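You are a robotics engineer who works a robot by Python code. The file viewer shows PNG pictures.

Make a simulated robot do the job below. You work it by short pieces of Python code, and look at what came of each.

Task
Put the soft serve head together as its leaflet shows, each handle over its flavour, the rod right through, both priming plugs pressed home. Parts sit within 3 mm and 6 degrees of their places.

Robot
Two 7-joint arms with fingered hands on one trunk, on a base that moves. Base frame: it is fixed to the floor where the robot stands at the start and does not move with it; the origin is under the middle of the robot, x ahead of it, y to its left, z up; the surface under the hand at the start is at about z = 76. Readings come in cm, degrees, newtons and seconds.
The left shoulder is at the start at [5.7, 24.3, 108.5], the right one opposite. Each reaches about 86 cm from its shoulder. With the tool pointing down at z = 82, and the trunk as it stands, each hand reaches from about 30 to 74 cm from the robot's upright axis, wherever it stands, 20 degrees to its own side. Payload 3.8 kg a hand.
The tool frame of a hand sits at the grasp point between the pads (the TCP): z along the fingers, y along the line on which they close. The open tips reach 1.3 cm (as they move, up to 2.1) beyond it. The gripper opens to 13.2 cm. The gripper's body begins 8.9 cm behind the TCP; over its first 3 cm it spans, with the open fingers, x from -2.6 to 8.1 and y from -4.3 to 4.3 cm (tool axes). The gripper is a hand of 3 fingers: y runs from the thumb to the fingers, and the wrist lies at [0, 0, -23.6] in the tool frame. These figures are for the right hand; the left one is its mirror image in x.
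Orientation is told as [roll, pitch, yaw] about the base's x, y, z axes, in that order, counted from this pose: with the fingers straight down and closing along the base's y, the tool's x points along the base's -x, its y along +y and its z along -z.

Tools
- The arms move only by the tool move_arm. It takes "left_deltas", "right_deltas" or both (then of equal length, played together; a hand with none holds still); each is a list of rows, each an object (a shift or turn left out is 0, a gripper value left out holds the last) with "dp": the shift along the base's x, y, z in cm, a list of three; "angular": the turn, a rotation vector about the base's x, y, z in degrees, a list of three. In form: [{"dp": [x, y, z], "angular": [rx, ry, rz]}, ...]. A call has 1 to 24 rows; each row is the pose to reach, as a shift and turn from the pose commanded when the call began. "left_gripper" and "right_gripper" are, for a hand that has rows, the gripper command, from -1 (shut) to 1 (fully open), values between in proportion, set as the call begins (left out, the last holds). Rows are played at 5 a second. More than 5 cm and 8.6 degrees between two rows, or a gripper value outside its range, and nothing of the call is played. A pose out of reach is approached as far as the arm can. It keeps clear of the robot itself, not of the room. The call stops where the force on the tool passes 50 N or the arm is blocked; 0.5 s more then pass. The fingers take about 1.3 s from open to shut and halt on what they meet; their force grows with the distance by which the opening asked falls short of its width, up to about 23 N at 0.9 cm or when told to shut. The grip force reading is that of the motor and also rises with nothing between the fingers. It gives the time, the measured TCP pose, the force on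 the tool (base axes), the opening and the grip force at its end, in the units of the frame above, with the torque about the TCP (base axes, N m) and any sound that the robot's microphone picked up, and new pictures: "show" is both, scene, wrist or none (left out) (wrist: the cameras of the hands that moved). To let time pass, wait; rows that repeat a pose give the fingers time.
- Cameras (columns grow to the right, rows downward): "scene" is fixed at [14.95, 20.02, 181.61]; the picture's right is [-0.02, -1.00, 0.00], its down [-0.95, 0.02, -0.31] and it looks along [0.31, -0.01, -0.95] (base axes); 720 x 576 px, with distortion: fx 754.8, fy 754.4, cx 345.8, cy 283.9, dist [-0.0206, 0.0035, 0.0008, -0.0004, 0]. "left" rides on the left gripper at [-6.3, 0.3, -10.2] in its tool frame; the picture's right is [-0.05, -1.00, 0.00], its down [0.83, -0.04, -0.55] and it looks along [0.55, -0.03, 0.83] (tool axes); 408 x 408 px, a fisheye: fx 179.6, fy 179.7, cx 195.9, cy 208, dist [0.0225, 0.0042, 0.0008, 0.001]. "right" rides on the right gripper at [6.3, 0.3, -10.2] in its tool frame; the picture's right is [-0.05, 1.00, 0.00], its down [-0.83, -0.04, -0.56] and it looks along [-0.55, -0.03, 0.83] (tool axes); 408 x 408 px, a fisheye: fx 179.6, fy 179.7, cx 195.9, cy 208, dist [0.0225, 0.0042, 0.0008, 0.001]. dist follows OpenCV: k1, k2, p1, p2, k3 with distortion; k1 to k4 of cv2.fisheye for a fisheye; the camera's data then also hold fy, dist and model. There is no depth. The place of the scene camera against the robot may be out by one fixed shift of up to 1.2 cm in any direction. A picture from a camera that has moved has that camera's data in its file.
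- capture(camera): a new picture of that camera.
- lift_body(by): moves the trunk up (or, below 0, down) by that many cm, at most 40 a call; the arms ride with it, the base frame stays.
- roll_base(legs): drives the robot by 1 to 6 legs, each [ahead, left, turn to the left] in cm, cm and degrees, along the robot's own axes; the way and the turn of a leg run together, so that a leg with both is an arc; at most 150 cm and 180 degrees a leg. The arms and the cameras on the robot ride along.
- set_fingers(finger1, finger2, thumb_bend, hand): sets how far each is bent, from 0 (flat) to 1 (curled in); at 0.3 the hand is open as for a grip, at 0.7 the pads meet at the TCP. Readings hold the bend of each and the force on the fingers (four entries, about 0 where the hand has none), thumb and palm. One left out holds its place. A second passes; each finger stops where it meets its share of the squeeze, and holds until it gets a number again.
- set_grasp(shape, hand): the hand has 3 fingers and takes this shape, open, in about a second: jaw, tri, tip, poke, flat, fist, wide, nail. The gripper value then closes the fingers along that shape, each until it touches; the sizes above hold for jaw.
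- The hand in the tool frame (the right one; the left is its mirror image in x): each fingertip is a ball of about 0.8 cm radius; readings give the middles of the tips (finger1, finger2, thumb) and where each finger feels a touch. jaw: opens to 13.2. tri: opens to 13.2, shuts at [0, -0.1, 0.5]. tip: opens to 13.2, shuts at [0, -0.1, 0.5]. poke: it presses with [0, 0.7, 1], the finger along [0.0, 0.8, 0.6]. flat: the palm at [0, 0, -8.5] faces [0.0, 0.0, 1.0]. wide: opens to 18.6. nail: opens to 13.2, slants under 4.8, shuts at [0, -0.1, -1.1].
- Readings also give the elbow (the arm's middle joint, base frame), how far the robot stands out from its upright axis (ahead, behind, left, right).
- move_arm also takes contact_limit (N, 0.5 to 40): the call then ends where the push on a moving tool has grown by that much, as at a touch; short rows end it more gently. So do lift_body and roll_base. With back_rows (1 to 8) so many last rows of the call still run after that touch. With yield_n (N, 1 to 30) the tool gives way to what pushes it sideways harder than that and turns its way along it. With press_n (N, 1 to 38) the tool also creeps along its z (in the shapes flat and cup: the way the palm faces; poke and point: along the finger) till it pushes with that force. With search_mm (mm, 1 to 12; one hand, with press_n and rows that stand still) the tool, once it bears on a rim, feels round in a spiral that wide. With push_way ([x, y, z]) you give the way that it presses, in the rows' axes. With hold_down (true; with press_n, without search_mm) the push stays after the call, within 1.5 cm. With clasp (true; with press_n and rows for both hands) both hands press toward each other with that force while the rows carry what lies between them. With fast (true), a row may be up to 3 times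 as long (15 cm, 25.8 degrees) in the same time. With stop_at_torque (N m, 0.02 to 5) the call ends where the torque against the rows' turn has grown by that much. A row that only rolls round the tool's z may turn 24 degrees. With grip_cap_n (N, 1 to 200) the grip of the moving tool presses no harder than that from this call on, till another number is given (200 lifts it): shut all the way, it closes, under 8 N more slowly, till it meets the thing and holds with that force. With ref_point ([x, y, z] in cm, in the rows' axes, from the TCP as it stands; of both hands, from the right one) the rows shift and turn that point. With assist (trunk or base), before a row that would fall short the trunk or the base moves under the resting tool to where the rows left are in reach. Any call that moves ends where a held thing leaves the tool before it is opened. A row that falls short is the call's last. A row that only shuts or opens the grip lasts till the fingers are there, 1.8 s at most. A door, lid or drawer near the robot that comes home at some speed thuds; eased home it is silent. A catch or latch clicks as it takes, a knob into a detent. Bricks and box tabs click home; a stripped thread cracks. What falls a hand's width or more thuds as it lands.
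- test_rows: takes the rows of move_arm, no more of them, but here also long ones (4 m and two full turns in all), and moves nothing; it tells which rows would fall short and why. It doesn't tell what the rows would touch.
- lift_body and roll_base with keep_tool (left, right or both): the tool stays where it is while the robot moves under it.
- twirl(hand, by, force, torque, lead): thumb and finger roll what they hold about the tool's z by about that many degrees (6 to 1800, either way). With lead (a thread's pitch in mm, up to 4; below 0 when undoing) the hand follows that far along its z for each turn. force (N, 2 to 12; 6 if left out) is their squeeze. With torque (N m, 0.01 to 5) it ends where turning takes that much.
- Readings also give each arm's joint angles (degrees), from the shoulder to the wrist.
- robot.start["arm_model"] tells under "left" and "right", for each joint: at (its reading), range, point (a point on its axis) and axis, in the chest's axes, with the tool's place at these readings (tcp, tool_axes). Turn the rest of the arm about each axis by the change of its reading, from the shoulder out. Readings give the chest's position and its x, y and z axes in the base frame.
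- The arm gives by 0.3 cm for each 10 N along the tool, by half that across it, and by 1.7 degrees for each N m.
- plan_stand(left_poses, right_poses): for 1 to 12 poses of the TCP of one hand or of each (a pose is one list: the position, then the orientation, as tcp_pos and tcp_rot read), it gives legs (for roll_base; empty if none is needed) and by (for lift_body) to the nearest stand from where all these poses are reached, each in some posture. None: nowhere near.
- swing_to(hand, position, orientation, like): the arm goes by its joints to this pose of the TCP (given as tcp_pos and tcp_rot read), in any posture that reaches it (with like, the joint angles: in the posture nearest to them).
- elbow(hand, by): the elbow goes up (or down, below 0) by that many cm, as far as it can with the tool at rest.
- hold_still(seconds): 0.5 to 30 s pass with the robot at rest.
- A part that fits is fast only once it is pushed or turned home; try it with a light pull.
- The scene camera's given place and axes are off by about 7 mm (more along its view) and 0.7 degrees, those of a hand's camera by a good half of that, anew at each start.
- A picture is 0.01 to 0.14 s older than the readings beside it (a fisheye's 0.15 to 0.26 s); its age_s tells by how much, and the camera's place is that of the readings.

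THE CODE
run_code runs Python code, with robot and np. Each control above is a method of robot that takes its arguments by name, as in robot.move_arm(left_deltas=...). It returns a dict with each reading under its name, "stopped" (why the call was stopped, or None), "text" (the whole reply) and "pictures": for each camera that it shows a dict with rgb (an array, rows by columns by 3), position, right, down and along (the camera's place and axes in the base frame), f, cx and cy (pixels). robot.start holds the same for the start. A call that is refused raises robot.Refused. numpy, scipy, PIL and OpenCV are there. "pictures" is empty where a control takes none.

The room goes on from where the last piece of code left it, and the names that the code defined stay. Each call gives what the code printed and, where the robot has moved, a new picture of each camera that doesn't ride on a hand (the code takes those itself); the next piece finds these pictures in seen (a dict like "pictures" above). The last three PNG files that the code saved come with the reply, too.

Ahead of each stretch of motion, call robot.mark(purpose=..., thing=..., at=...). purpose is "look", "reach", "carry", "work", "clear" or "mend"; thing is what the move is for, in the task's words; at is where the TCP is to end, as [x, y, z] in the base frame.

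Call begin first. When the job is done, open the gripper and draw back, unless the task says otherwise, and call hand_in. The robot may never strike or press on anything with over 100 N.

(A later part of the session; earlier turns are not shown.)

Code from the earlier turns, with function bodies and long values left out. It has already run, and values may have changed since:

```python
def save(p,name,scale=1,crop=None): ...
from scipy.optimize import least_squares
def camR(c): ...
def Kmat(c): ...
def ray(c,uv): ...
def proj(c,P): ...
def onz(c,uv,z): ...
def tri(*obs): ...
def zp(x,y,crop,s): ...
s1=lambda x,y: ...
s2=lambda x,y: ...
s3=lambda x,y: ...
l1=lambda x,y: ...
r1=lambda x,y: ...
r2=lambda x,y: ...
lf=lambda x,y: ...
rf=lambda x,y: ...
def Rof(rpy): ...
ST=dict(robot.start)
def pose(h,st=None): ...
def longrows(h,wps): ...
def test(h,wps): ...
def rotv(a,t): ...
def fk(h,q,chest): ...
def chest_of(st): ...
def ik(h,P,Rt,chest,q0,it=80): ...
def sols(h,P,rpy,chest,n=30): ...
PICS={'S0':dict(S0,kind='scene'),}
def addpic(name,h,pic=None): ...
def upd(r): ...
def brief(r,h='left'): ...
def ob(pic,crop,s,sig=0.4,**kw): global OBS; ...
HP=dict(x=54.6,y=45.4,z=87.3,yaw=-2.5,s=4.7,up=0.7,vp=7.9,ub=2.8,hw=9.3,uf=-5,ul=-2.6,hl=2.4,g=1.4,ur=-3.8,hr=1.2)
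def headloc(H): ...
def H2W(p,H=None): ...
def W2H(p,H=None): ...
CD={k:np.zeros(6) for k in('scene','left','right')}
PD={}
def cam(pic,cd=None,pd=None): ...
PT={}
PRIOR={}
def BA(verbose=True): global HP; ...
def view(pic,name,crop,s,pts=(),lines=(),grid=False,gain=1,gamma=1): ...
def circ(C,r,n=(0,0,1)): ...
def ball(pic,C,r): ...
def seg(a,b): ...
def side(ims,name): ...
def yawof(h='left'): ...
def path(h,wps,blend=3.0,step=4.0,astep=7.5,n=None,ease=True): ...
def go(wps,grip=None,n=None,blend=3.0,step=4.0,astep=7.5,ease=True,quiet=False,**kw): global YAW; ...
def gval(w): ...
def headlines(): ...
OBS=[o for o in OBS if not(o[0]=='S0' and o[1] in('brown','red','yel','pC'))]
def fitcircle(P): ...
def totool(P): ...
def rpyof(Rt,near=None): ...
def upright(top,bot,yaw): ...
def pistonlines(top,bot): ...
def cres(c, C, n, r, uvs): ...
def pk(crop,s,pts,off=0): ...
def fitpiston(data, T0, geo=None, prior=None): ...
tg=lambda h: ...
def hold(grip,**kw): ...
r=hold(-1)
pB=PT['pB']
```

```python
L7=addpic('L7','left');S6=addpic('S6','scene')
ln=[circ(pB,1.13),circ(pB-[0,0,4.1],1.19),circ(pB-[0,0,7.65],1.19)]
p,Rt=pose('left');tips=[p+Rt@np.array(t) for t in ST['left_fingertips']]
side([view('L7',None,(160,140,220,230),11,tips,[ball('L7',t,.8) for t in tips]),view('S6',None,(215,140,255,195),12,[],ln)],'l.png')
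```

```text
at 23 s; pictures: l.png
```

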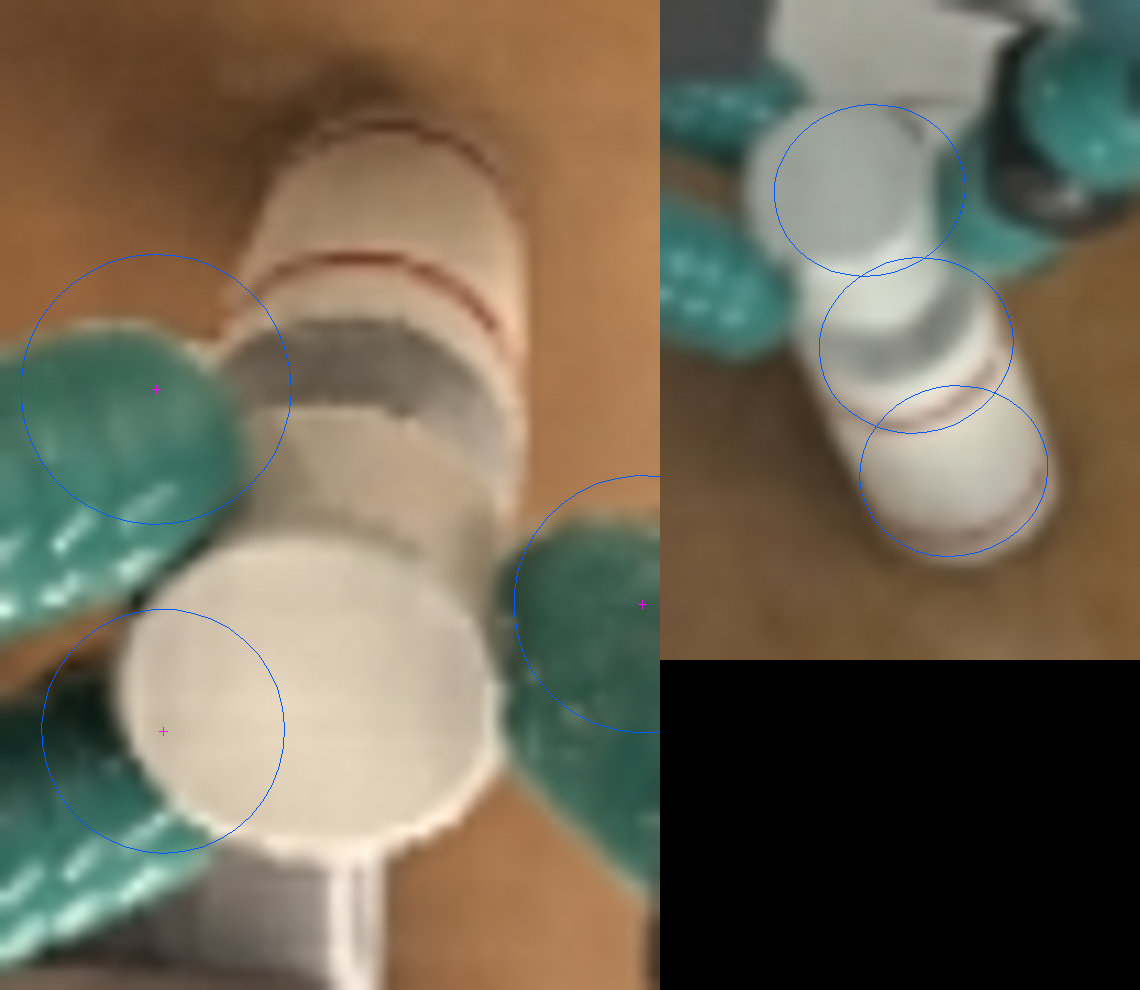

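```python
cL,cS=(160,140),(215,140)
data=[('L7','r1',pk(cL,11,[(305,160),(345,133),(390,124),(440,135),(485,172)])),
('L7','r2',pk(cL,11,[(260,288),(300,265),(355,257),(410,266),(460,292),(495,325)])),
('L7','top',pk(cL,11,[(117,690),(140,610),(210,555),(310,535),(410,562),(480,630),(480,790),(420,838),(330,860),(240,842),(165,790)])),
('S6','r1',pk(cS,12,[(900,530),(945,545),(990,535),(1025,505),(1040,475)],660)),
('S6','r2',pk(cS,12,[(860,415),(900,427),(945,415),(980,388),(995,360)],660))]
GEO=([4.12,7.67,1.19,1.13],[.04,.04,.02,.02])
T,a,geo=fitpiston(data,pB,GEO);B=T+a*8.5;top,bot=totool(T),totool(B);print(top,bot)
Rg=upright(top,bot,-2);e=rpyof(Rg);hole=H2W([0,-HP['s'],0]);tg=lambda h:hole+[0,0,h]-Rg@bot;print(e,tg(.8))
p,_=pose('left');tgt=tg(.8)
wps=[([p[0],p[1],99],e),([tgt[0],tgt[1],99],e),(tgt,e)]
robot.mark(purpose='carry',thing='piston into the right bore',at=[float(v) for v in tg(-5.4)])
r=go(wps,blend=2.5)
L8=addpic('L8','left');S7=addpic('S7','scene')
side([view('L8',None,(160,138,220,225),11,gamma=1.2),view('S7',None,(150,180,205,240),10)],'l.png')
view('L8','l2.png',(70,90,280,240),5.5,[],headlines()+pistonlines(top,bot))
```

```text
top [65.43 35.7  84.93] tilt [ 0.38 -3.1 ] geo [4.17 7.63 1.19 1.12] rms px 0.29615703125875276 sd [0.02 0.01 0.04 0.   0.   0.03 0.03 0.01 0.01]
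[ 0.18  0.5  -0.68] [0.11 0.03 7.81]
[ 3.18  0.48 -1.99] [53.68 40.26 96.32]
stopped None | t 25.4
  tcp_pos [53.68, 40.33, 96.4]
  tcp_rot [3.1, 0.4, -2.3]
  wrist_force [-0.4, 0.4, -0.5]
  torque [0.0, -0.04, 0.01]
  grip_width 1.68
  gripper_force 23.7
  finger forces [10.1, 12.0, 0.0, 0.0, 19.5, 0.0]
  fingertips [[-1.13, 1.41, 0.39], [1.19, 1.49, 0.49], [0.0, -1.51, 0.37]]
  joint angles [106.7, 85.8, -72.0, 87.0, -81.4, 96.5, -65.9]
  > left_touch: [[-0.83, 0.98, 0.38], [0.82, 1.19, 0.51], [-0.12, -0.92, 0.3]]
  > left joints allow a turn about the tool's z of: [100.0, -240.0]
at 25 s; pictures: scene, l.png, l2.png
```

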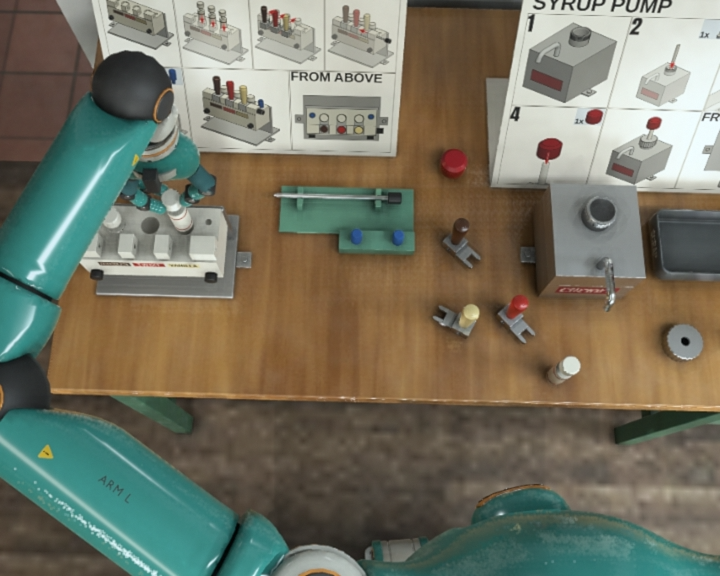

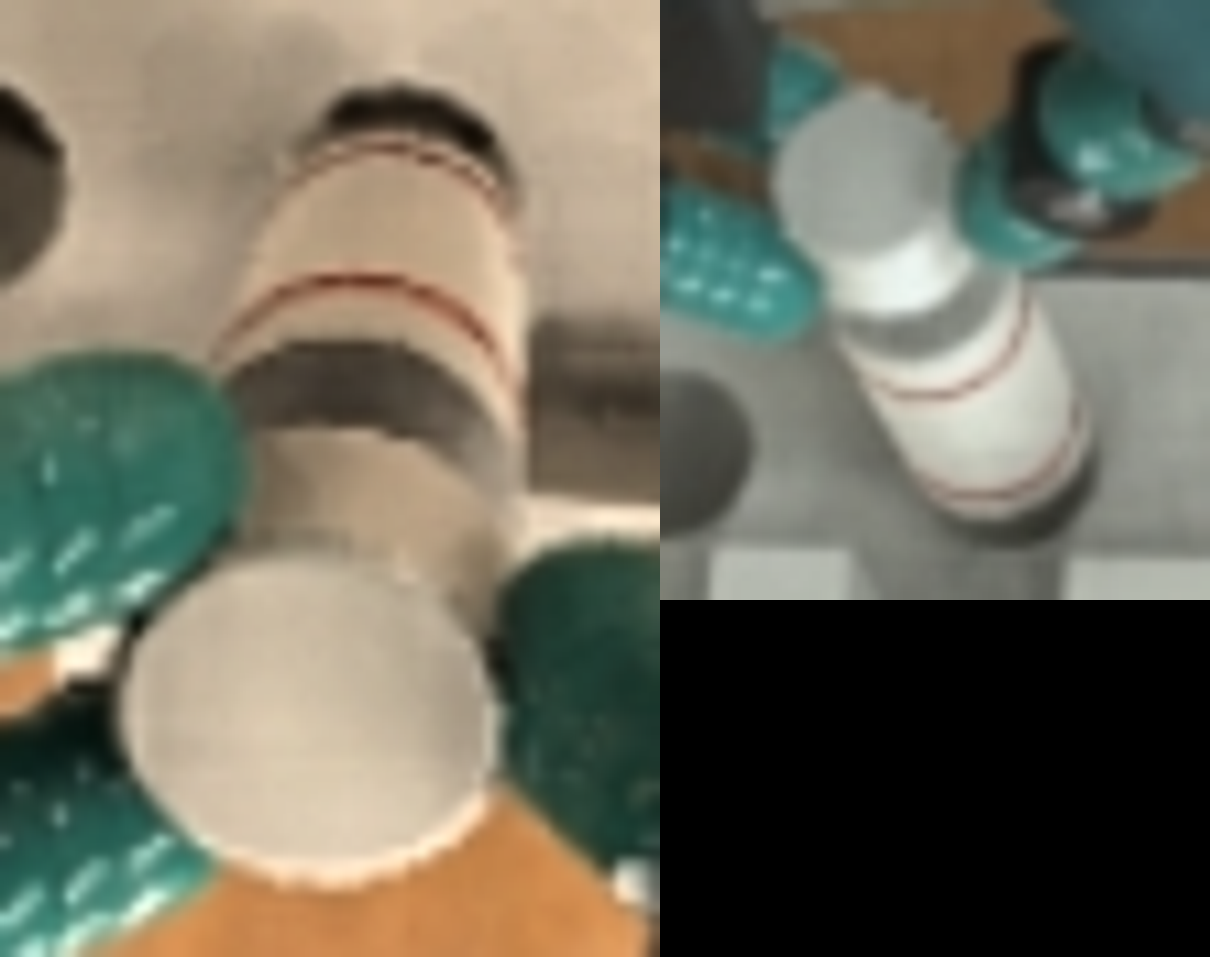

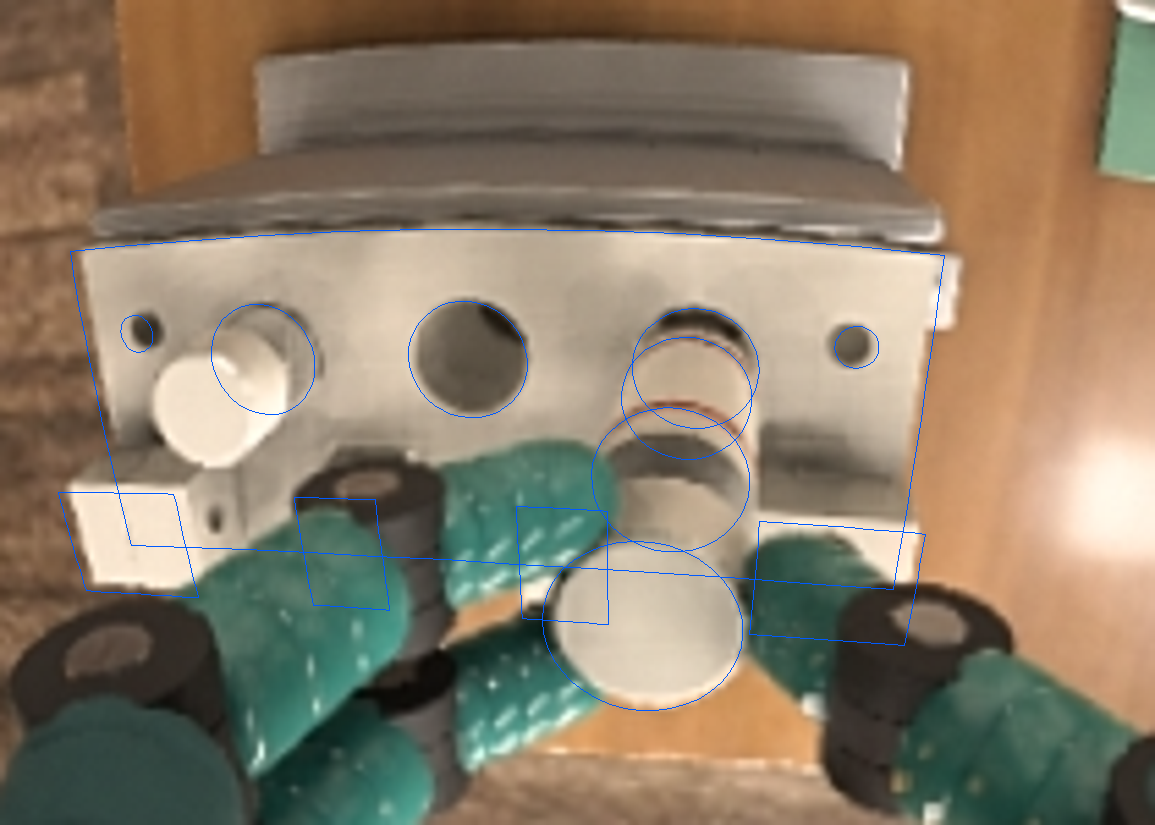

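```python
c=robot.capture(camera='left');print(c['text']);L8b=addpic('L8b','left',c['pictures']['left'])
print(L8['position'],L8b['position'],L8['age_s'],L8b['age_s'],L8['along'],L8b['along'])
print(np.abs(L8['rgb'].astype(float)-L8b['rgb']).mean())
view('L8b','l2.png',(70,90,280,240),5.5,[],headlines())
```

```text
taken
[ 59.87  39.92 106.48] [ 59.87  39.92 106.48] 0.235 0.235 [-0.56  0.04 -0.83] [-0.56  0.04 -0.83]
2.026954777008843
at 25 s; pictures: l2.png
```

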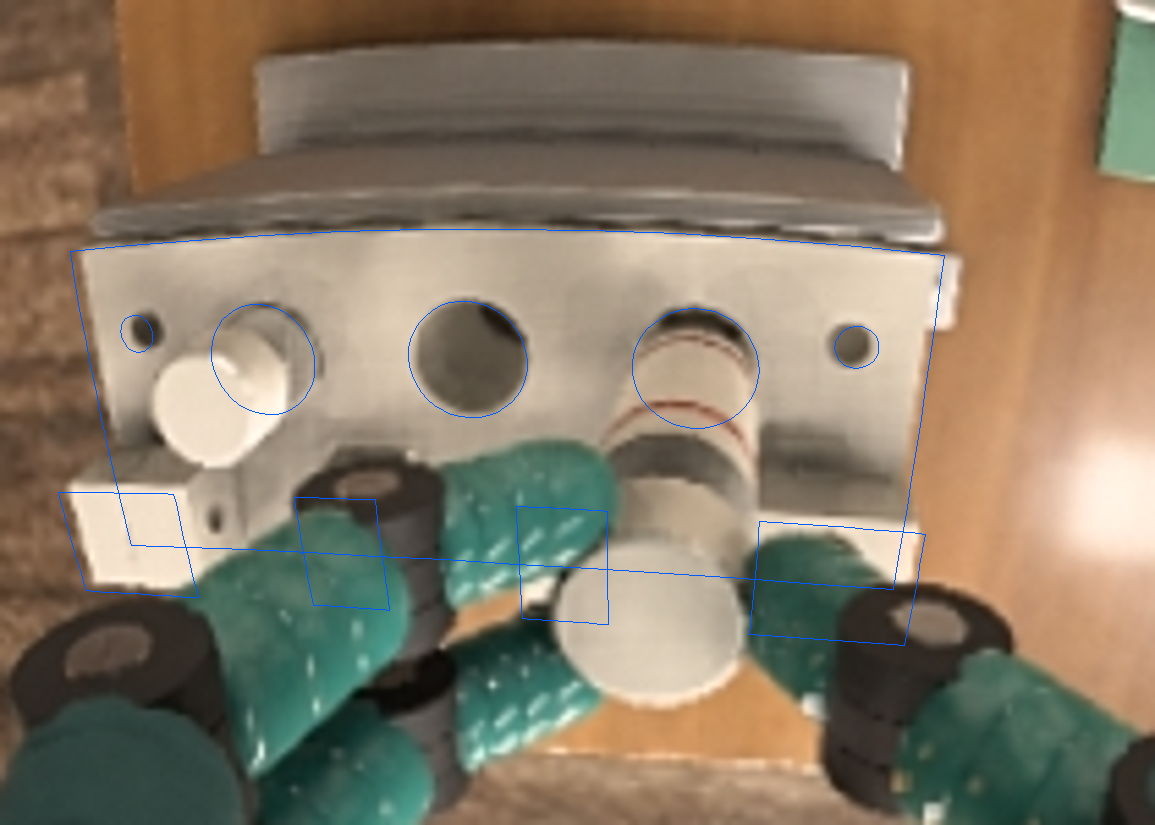

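```python
r=upd(robot.hold_still(seconds=0.5));brief(r)
L8b=addpic('L8b','left');S7=addpic('S7','scene');print(L8b['position'],L8b['age_s'])
view('L8b','l2.png',(70,90,280,240),5.5,[],headlines())
side([view('L8b',None,(160,138,220,225),11,gamma=1.2),view('S7',None,(150,180,205,240),10)],'l.png')
```

```text
stopped None | t 25.9
  tcp_pos [53.68, 40.34, 96.4]
  tcp_rot [3.1, 0.5, -2.3]
  wrist_force [-0.1, 0.1, -0.5]
  torque [0.0, 0.02, 0.03]
  grip_width 1.68
  gripper_force 23.7
  finger forces [10.1, 12.1, 0.1, 0.0, 19.5, 0.0]
  fingertips [[-1.13, 1.41, 0.39], [1.19, 1.49, 0.49], [0.0, -1.51, 0.37]]
  joint angles [106.7, 85.8, -72.0, 86.9, -81.4, 96.5, -65.9]
  > left_mean force: [0.09, -0.13, -0.12]
  > left_touch: [[-0.76, 1.08, 0.42], [0.83, 1.07, 0.47], [-0.04, -0.95, 0.28]]
  > right_mean force: [-0.19, 0.56, 0.1]
[ 59.89  39.93 106.48] 0.212
at 26 s; pictures: scene, l2.png, l.png
```

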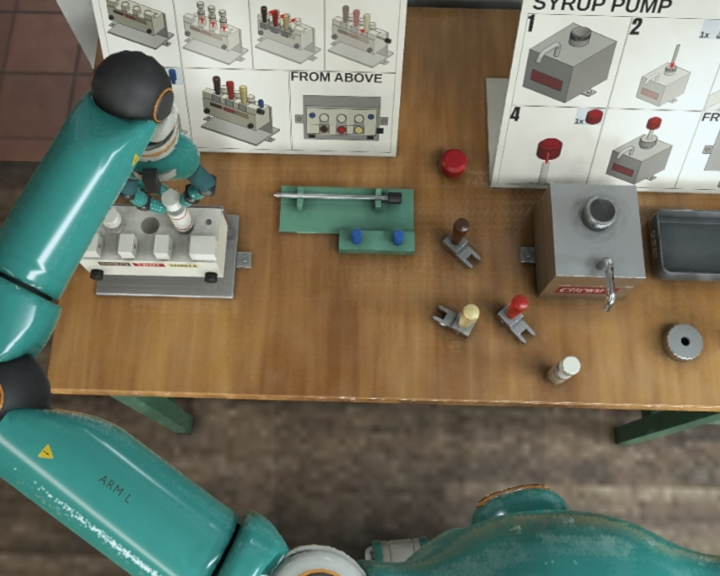

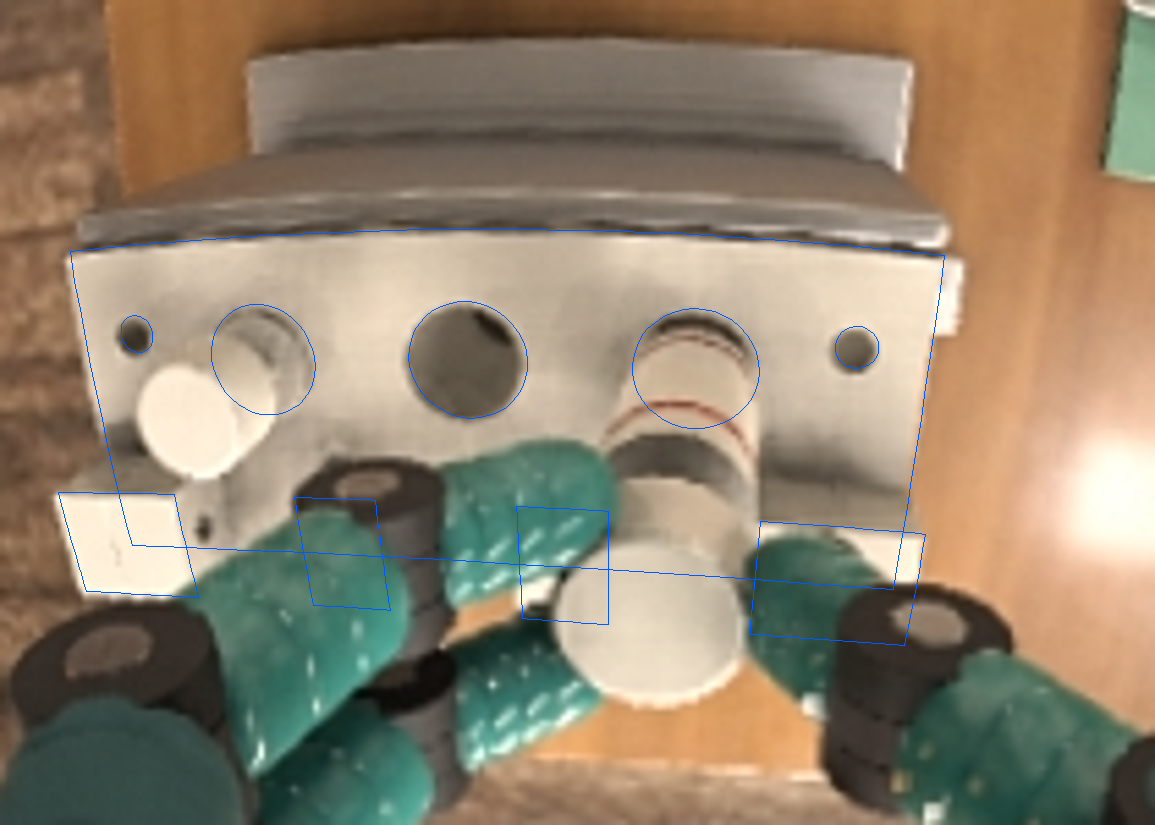

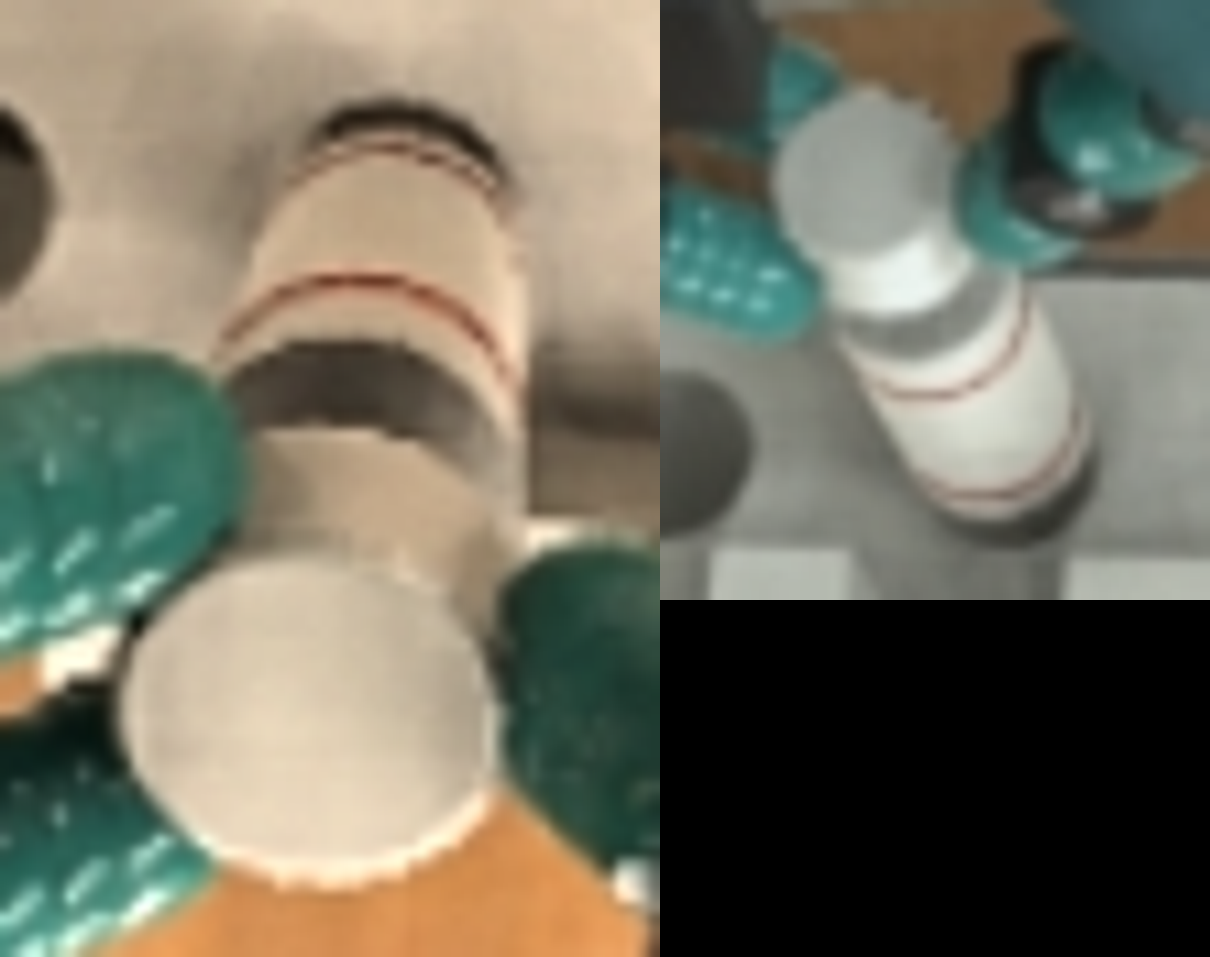

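```python
STALE={'L1':[.05,.05,.1],'L2':[.05,.05,.2],'L4':[.08,.08,.3],'L5':[.05,.05,.15],'L6':[.08,.08,.3],'R1':[.1,.3,.1]}
def BA(verbose=True):
    global HP
    M=headloc(HP);cnt={}
    for o in OBS: cnt.setdefault(o[1],[]).append(o)
    free=[n for n in cnt if n not in M and (len(cnt[n])>1 or n in PRIOR)]
    for n in free:
        if n not in PT: PT[n]=tri(*[(cam(o[0]),o[2]) for o in cnt[n]])[0] if len(cnt[n])>1 else np.array(PRIOR[n][0],float)
    obs=[o for o in OBS if o[1] in M or o[1] in free];pics=sorted({o[0] for o in obs});hp=[p for p in pics if PICS[p]['kind']!='scene']
    keys=list(HP);x0=np.r_[[HP[k] for k in keys],CD['scene'],CD['left'],CD['right'],np.concatenate([PD.get(p,np.zeros(6)) for p in hp]),np.concatenate([PT[n] for n in free])]
    byp={p:[o for o in obs if o[0]==p] for p in pics}
    def un(x):
        H=dict(zip(keys,x[:len(keys)]));i=len(keys);cd=dict(zip(('scene','left','right'),x[i:i+18].reshape(3,6)));i+=18
        pd=dict(zip(hp,x[i:i+6*len(hp)].reshape(-1,6)));i+=6*len(hp);return H,cd,pd,dict(zip(free,x[i:].reshape(-1,3)))
    def res(x,det=False):
        H,cd,pd,pt=un(x);M=headloc(H);W=dict(zip(M,H2W(list(M.values()),H)));W.update(pt);out=[];dd=[]
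        for p in pics:
            c=cam(PICS[p],cd[PICS[p]['kind']],pd.get(p));e=proj(c,[W[o[1]] for o in byp[p]])-np.array([o[2] for o in byp[p]])
            if det: dd+=[(p,o[1],ee) for o,ee in zip(byp[p],e)]
            out.append((e/np.array([o[3] for o in byp[p]])[:,None]).ravel())
        if det: return dd
        out+=[cd['scene']/[.4,.4,.7,.45,.45,.45],cd['left']/.25,cd['right']/.25]
        out+=[np.r_[camR(PICS[p]).T@pd[p][:3]/STALE.get(p,[.04]*3),pd[p][3:]/.08] for p in hp]
        for n in PRIOR:
            if n in W: out.append((W[n]-PRIOR[n][0])/PRIOR[n][1])
        return np.concatenate(out)
    r=least_squares(res,x0,loss='soft_l1',f_scale=2);H,cd,pd,pt=un(r.x);HP={k:float(v) for k,v in H.items()};CD.update(cd);PD.update(pd);PT.update(pt)
    sd=np.sqrt(np.diag(np.linalg.pinv(r.jac.T@r.jac)))
    print({k:round(v,2) for k,v in HP.items()},'sd',sd[:4]);print(CD['left'],sd[len(keys)+6:len(keys)+12],CD['scene'])
    if verbose:
        dd=res(r.x,True);print('rms',np.sqrt(np.mean([d[2]**2 for d in dd])),[(p,n,e.round(1).tolist()) for p,n,e in dd if np.abs(e).max()>1.0])
        print({n:PT[n].round(2).tolist() for n in free});print({p:(camR(PICS[p]).T@PD[p][:3]).round(2).tolist() for p in hp})
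PRIOR['pA2']=(PRIOR['pA2'][0],np.array([.1,.1,5]))
ob('L8b',(70,90),5.5,pl=(134,336),h2=(467,360),pr=(855,350),TBL=(70,253),TBR=(943,259),l0BL=(56,494),l0FL=(84,594),r0R=(204,527),plateBR=(912,62),trayFL=(1106,172),l3BR=(925,534))
BA()
cL,cS=(160,138),(150,180)
data=[('L8b','r1',pk(cL,11,[(295,185),(335,158),(385,147),(440,160),(488,195)])),
('L8b','r2',pk(cL,11,[(225,340),(260,307),(305,285),(355,278),(410,289),(460,318),(500,365)])),
('L8b','top',pk(cL,11,[(118,715),(140,635),(210,577),(310,557),(410,586),(480,650),(480,812),(420,862),(330,886),(240,868),(165,815)])),
('S7','r1',pk(cS,10,[(940,488),(985,498),(1030,482),(1062,452),(1078,420)],660)),
('S7','r2',pk(cS,10,[(880,385),(925,397),(970,386),(1008,352),(1027,310)],660)),
('S7','top',pk(cS,10,[(775,175),(800,115),(870,88),(935,120),(935,220),(870,260),(805,238)],660))]
p,Rt=pose('left');T,a,geo=fitpiston(data,p+Rt@top,GEO)
B=T+a*8.5;print('bottom in head',W2H(B),'top in head',W2H(T),'tool',totool(T),totool(B))
```

```text
{'x': 53.71, 'y': 45.32, 'z': 87.78, 'yaw': -1.99, 's': 4.61, 'up': 0.7, 'vp': 7.72, 'ub': 2.7, 'hw': 9.18, 'uf': -4.69, 'ul': -2.15, 'hl': 2.18, 'g': 1.43, 'ur': -3.42, 'hr': 1.12} sd [0.11 0.1  0.21 0.12]
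[ 0.21  0.16  0.15 -0.29 -0.18 -0.01] [0.1  0.15 0.18 0.11 0.09 0.1 ] [-0.07 -0.29  0.44 -0.38  0.09 -0.66]
rms 0.3538700498912689 [('L0', 'l0FR', [-1.4, -0.9]), ('L0', 'plug2', [1.1, 0.1]), ('L1', 'l0FR', [-0.1, -1.5]), ('L1', 'l1FR', [-1.1, -0.2]), ('L1', 'plug2', [1.2, 0.1]), ('L3', 'b1FR', [1.5, -0.1]), ('R0', 'pA', [0.4, 1.1]), ('S2', 'pA2', [1.1, -0.0])]
{'pA': [43.22, 43.84, 84.58], 'tabc': [33.73, 61.6, 75.56], 'trayBL': [64.55, 28.87, 76.59], 'trayFL': [57.15, 29.07, 76.51], 'rodtip': [62.19, 29.76, 78.52], 'plateFR': [47.0, 35.64, 76.44], 'plug1': [55.26, 17.68, 80.37], 'plug2': [54.97, 11.67, 80.44], 'knob': [61.58, 11.91, 78.5], 'pC': [34.97, -10.16, 84.19], 'brown': [55.04, 3.11, 83.74], 'red': [43.71, -4.21, 83.94], 'yel': [42.44, 2.55, 83.92], 'pA2': [43.11, 43.67, 84.54], 'plateBR': [59.78, 35.18, 76.63], 'trayBR': [63.89, 8.78, 76.47], 'pB': [65.54, 35.25, 84.65]}
{'L0': [-0.04, 0.05, 0.02], 'L1': [-0.03, -0.02, 0.07], 'L2': [0.07, -0.01, 0.04], 'L3': [0.14, -0.0, -0.05], 'L4': [-0.08, -0.0, 0.02], 'L5': [-0.05, -0.02, -0.09], 'L6': [-0.02, -0.02, 0.21], 'L8b': [-0.0, -0.01, 0.02], 'R0': [-0.02, 0.01, -0.0], 'R1': [0.05, -0.09, 0.02]}
top [53.55 40.68 97.08] tilt [-0.08  0.33] geo [4.15 7.63 1.19 1.11] rms px 0.22985612142277861 sd [0.01 0.01 0.02 0.   0.   0.03 0.03 0.01 0.01]
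bottom in head [-0.01 -4.59  0.8 ] top in head [ 0.   -4.64  9.3 ] tool [ 0.14  0.37 -0.65] [ 0.08 -0.04  7.83]
at 26 s; pictures: none, as the robot has not moved
```

```python
top,bot=totool(T),totool(B)
Rg=upright(top,bot,-2.2);e=rpyof(Rg);hole=H2W([0,-HP['s'],0]);tg=lambda h:hole+[0,0,h]-Rg@bot;print(e,tg(.5))
r=go([(tg(.4),e),(tg(-5.9),e)],blend=.2,step=.8,astep=1.5,contact_limit=6)
p,Rt=pose('left');print('bottom in head',W2H(p+Rt@bot),W2H(p+Rt@top))
L9=addpic('L9','left');save(L9,'l.png',2.5)
```

```text
[ 2.78  0.41 -2.19] [53.68 40.37 96.11]
stopped stopped in row 11 (left hand): the force on the tool changed by as much as was asked; the commanded pose now lies on the row's line, as far along as the tool got | t 29.3
  tcp_pos [53.6, 40.19, 90.44]
  tcp_rot [3.1, 0.4, -2.3]
  wrist_force [0.1, 0.5, 2.1]
  torque [0.02, -0.03, 0.03]
  grip_width 1.71
  gripper_force 23.2
  finger forces [11.3, 13.3, 0.0, 0.1, 20.5, 0.1]
  fingertips [[-1.13, 1.41, 0.39], [1.19, 1.49, 0.49], [0.0, -1.51, 0.37]]
  joint angles [100.2, 85.3, -73.1, 89.3, -83.6, 89.0, -64.7]
  > left_touch: [[-0.87, 1.17, 0.38], [0.89, 1.12, 0.39], [-0.1, -0.89, 0.33]]
  > left joints allow a turn about the tool's z of: [100.0, -230.0]
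  > stopped in row 11 (left hand): the force on the tool changed by as much as was asked; the commanded pose now lies on the row's line, as far along as the tool got
bottom in head [-0.07 -4.75 -5.17] [-0.07 -4.79  3.33]
at 29 s; pictures: scene, l.png
```

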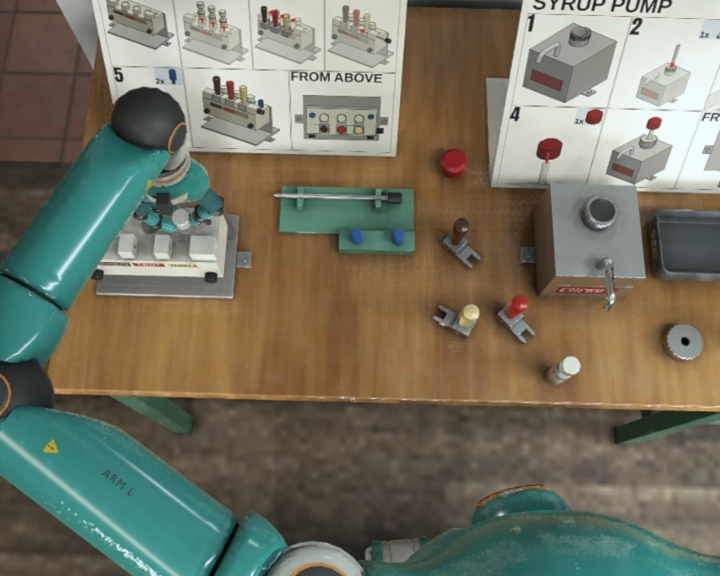

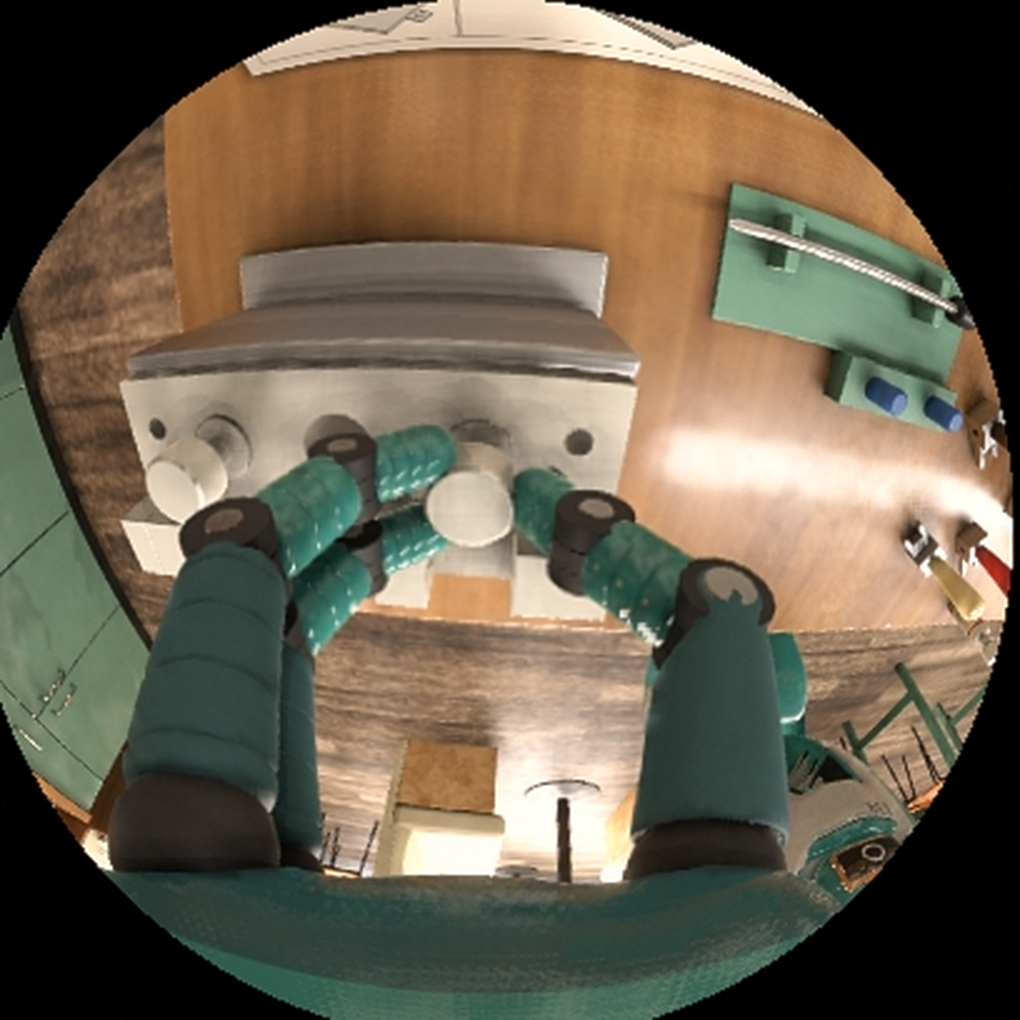

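```python
view('R0','l.png',(80,150,170,260),9);view('S1','s.png',(520,170,660,330),6);view('R1','r.png',(240,130,370,260),8)
```

```text
at 29 s; pictures: l.png, s.png, r.png
```

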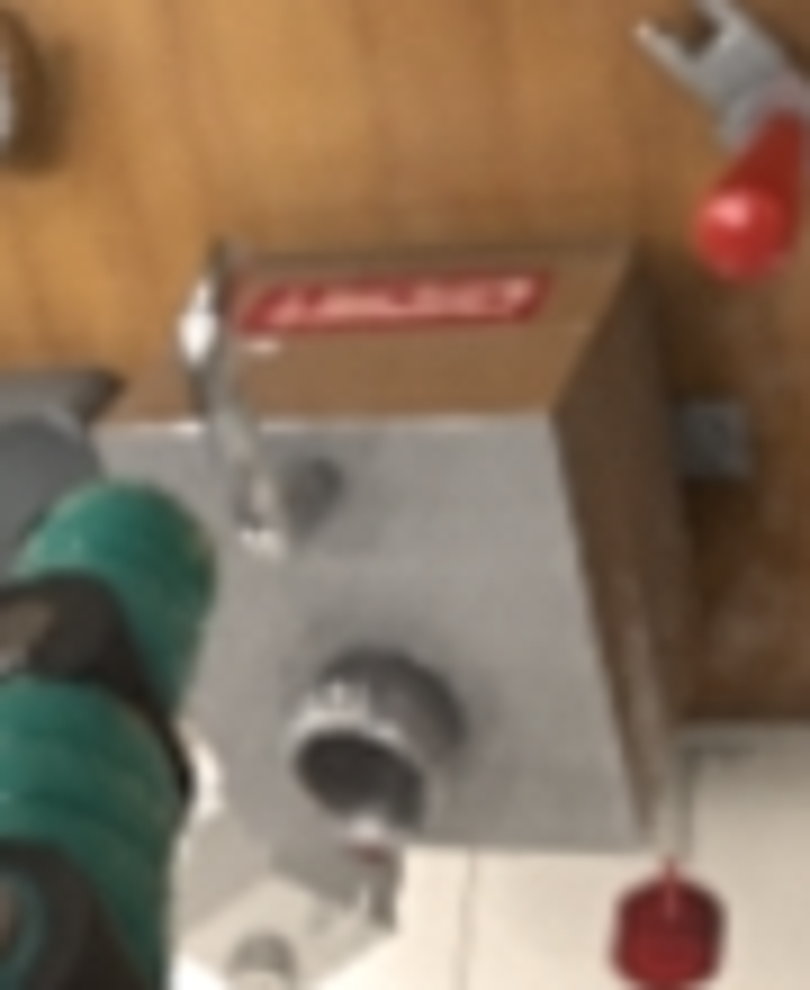

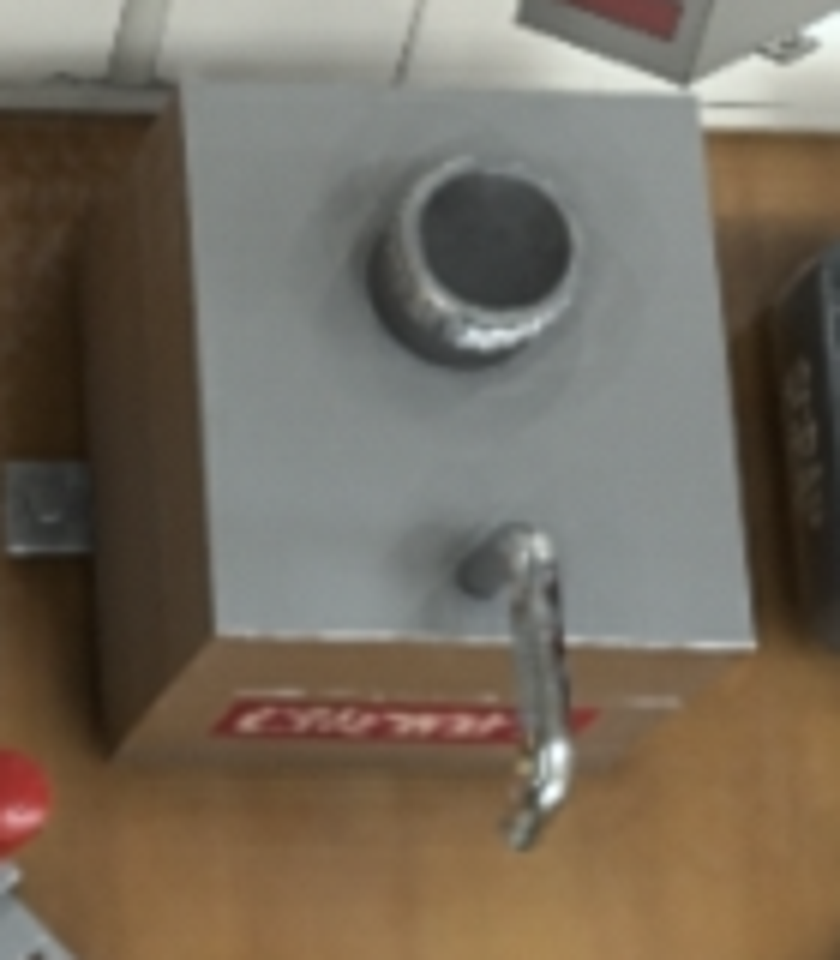

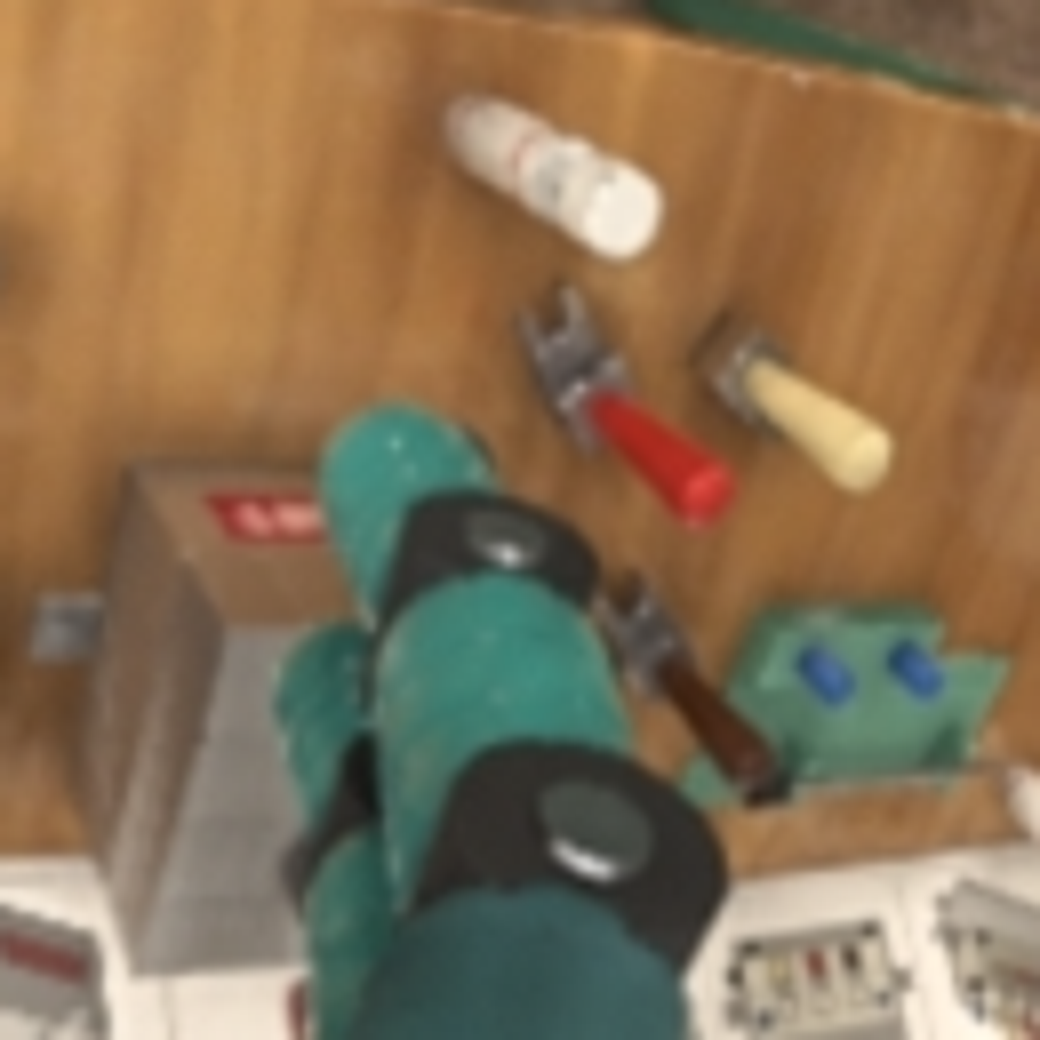

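```python
a=lambda x,y:(cam('R0'),zp(x,y,(80,150),9));b=lambda x,y:(cam('S1'),zp(x,y,(520,170),6))
for n,o in dict(FL=[a(552,415),b(217,632)],BL=[a(640,852),b(182,85)],tip=[a(230,250),b(520,838)],bend=[a(200,325),b(550,770)],bend2=[a(258,525),b(530,548)],neck=[a(355,775),b(495,240)]).items(): print(n,*tri(*o))
ob('R1',(240,130),8,.6,pC=(622,210),red=(706,490),yel=(865,460))
S_=cam('S1');f=lambda x,y,z:onz(S_,zp(x,y,(425,205),5),z)
for n,(t1,t2,tp) in dict(brown=((232,310),(272,268),(182,100)),red=((500,685),(546,647),(478,485)),yel=((44,563),(74,510),(231,534))).items():
    m=(f(*t1,77.5)+f(*t2,77.5))/2;T_=f(*tp,83.9);d=m-T_;print(n,T_,np.degrees(np.arctan2(d[1],d[0])),np.hypot(*d[:2]))
```

```text
FL [46.65 -8.61 86.41] [array([-0.1,  0.1]), array([-0.2,  0.1])]
BL [60.01 -9.24 86.25] [array([0.4, 0. ]), array([0.6, 0.1])]
tip [ 41.41 -14.22  88.02] [array([-0.1,  0.1]), array([-0.1,  0. ])]
bend [ 42.48 -14.59  89.33] [array([0.1, 0.3]), array([0.2, 0.5])]
bend2 [ 47.59 -14.98  88.92] [array([0.5, 0.5]), array([0.8, 0.8])]
neck [ 55.03 -15.13  88.66] [array([0.3, 0.2]), array([0.5, 0.3])]
brown [54.98  3.14 83.9 ] -139.9357148322193 4.380405551648462
red [43.75 -4.21 83.9 ] -144.91980536189905 4.253292484976643
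yel [42.44  2.54 83.9 ] 65.08792955746105 4.160285497599814
at 29 s; pictures: none, as the robot has not moved
```

```python
p,_=pose('left')
wps=[([p[0],p[1],96],[0,0,-2]),([35,-10.2,96],-40),([34.9,-10.25,87.3],-40)]
rows,Q=path('left',wps,blend=5,step=4.3);print(len(rows),robot.test_rows(left_deltas=rows)['text'])
robot.mark(purpose='clear',thing='piston in the right bore',at=[float(p[0]),float(p[1]),95])
hold(gval(5.0))
robot.mark(purpose='reach',thing='piston (near the pump)',at=[34.9,-10.25,84.3])
r=go(wps,blend=5,step=4.3)
def still(n,scene=None):
    upd(robot.hold_still(seconds=0.5));addpic(n,'left')
    if scene: addpic(scene,'scene')
still('L10','S8')
pC=PT['pC']
view('L10','l.png',(110,110,280,240),7,[],[circ(pC,1.13),circ(pC-[0,0,4.1],1.19),circ(pC-[0,0,7.65],1.19)]);save(PICS['L10'],'l2.png',2.5)
```

```text
18 every row is in reach
left fingertips at the last pose, as now bent (base frame): [[36.7, -9.8, 86.8], [34.9, -8.2, 86.7], [33.9, -11.3, 87.0]]
stopped None | t 34.6
  tcp_pos [34.81, -10.17, 87.25]
  tcp_rot [-0.3, -0.2, -39.6]
  wrist_force [-0.1, 0.0, 0.3]
  torque [-0.02, 0.02, -0.01]
  grip_width 4.99
  gripper_force 0.1
  finger forces [0.1, 0.0, 0.1, 0.0, 0.0, 0.1]
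  fingertips [[-1.18, 3.29, 0.49], [1.18, 3.34, 0.48], [-0.05, -3.47, 0.43]]
  joint angles [118.6, 23.6, -78.1, 104.4, -86.3, 85.4, -23.6]
  > left joints allow a turn about the tool's z of: [140.0, -240.0]
at 35 s; pictures: scene, l.png, l2.png
```

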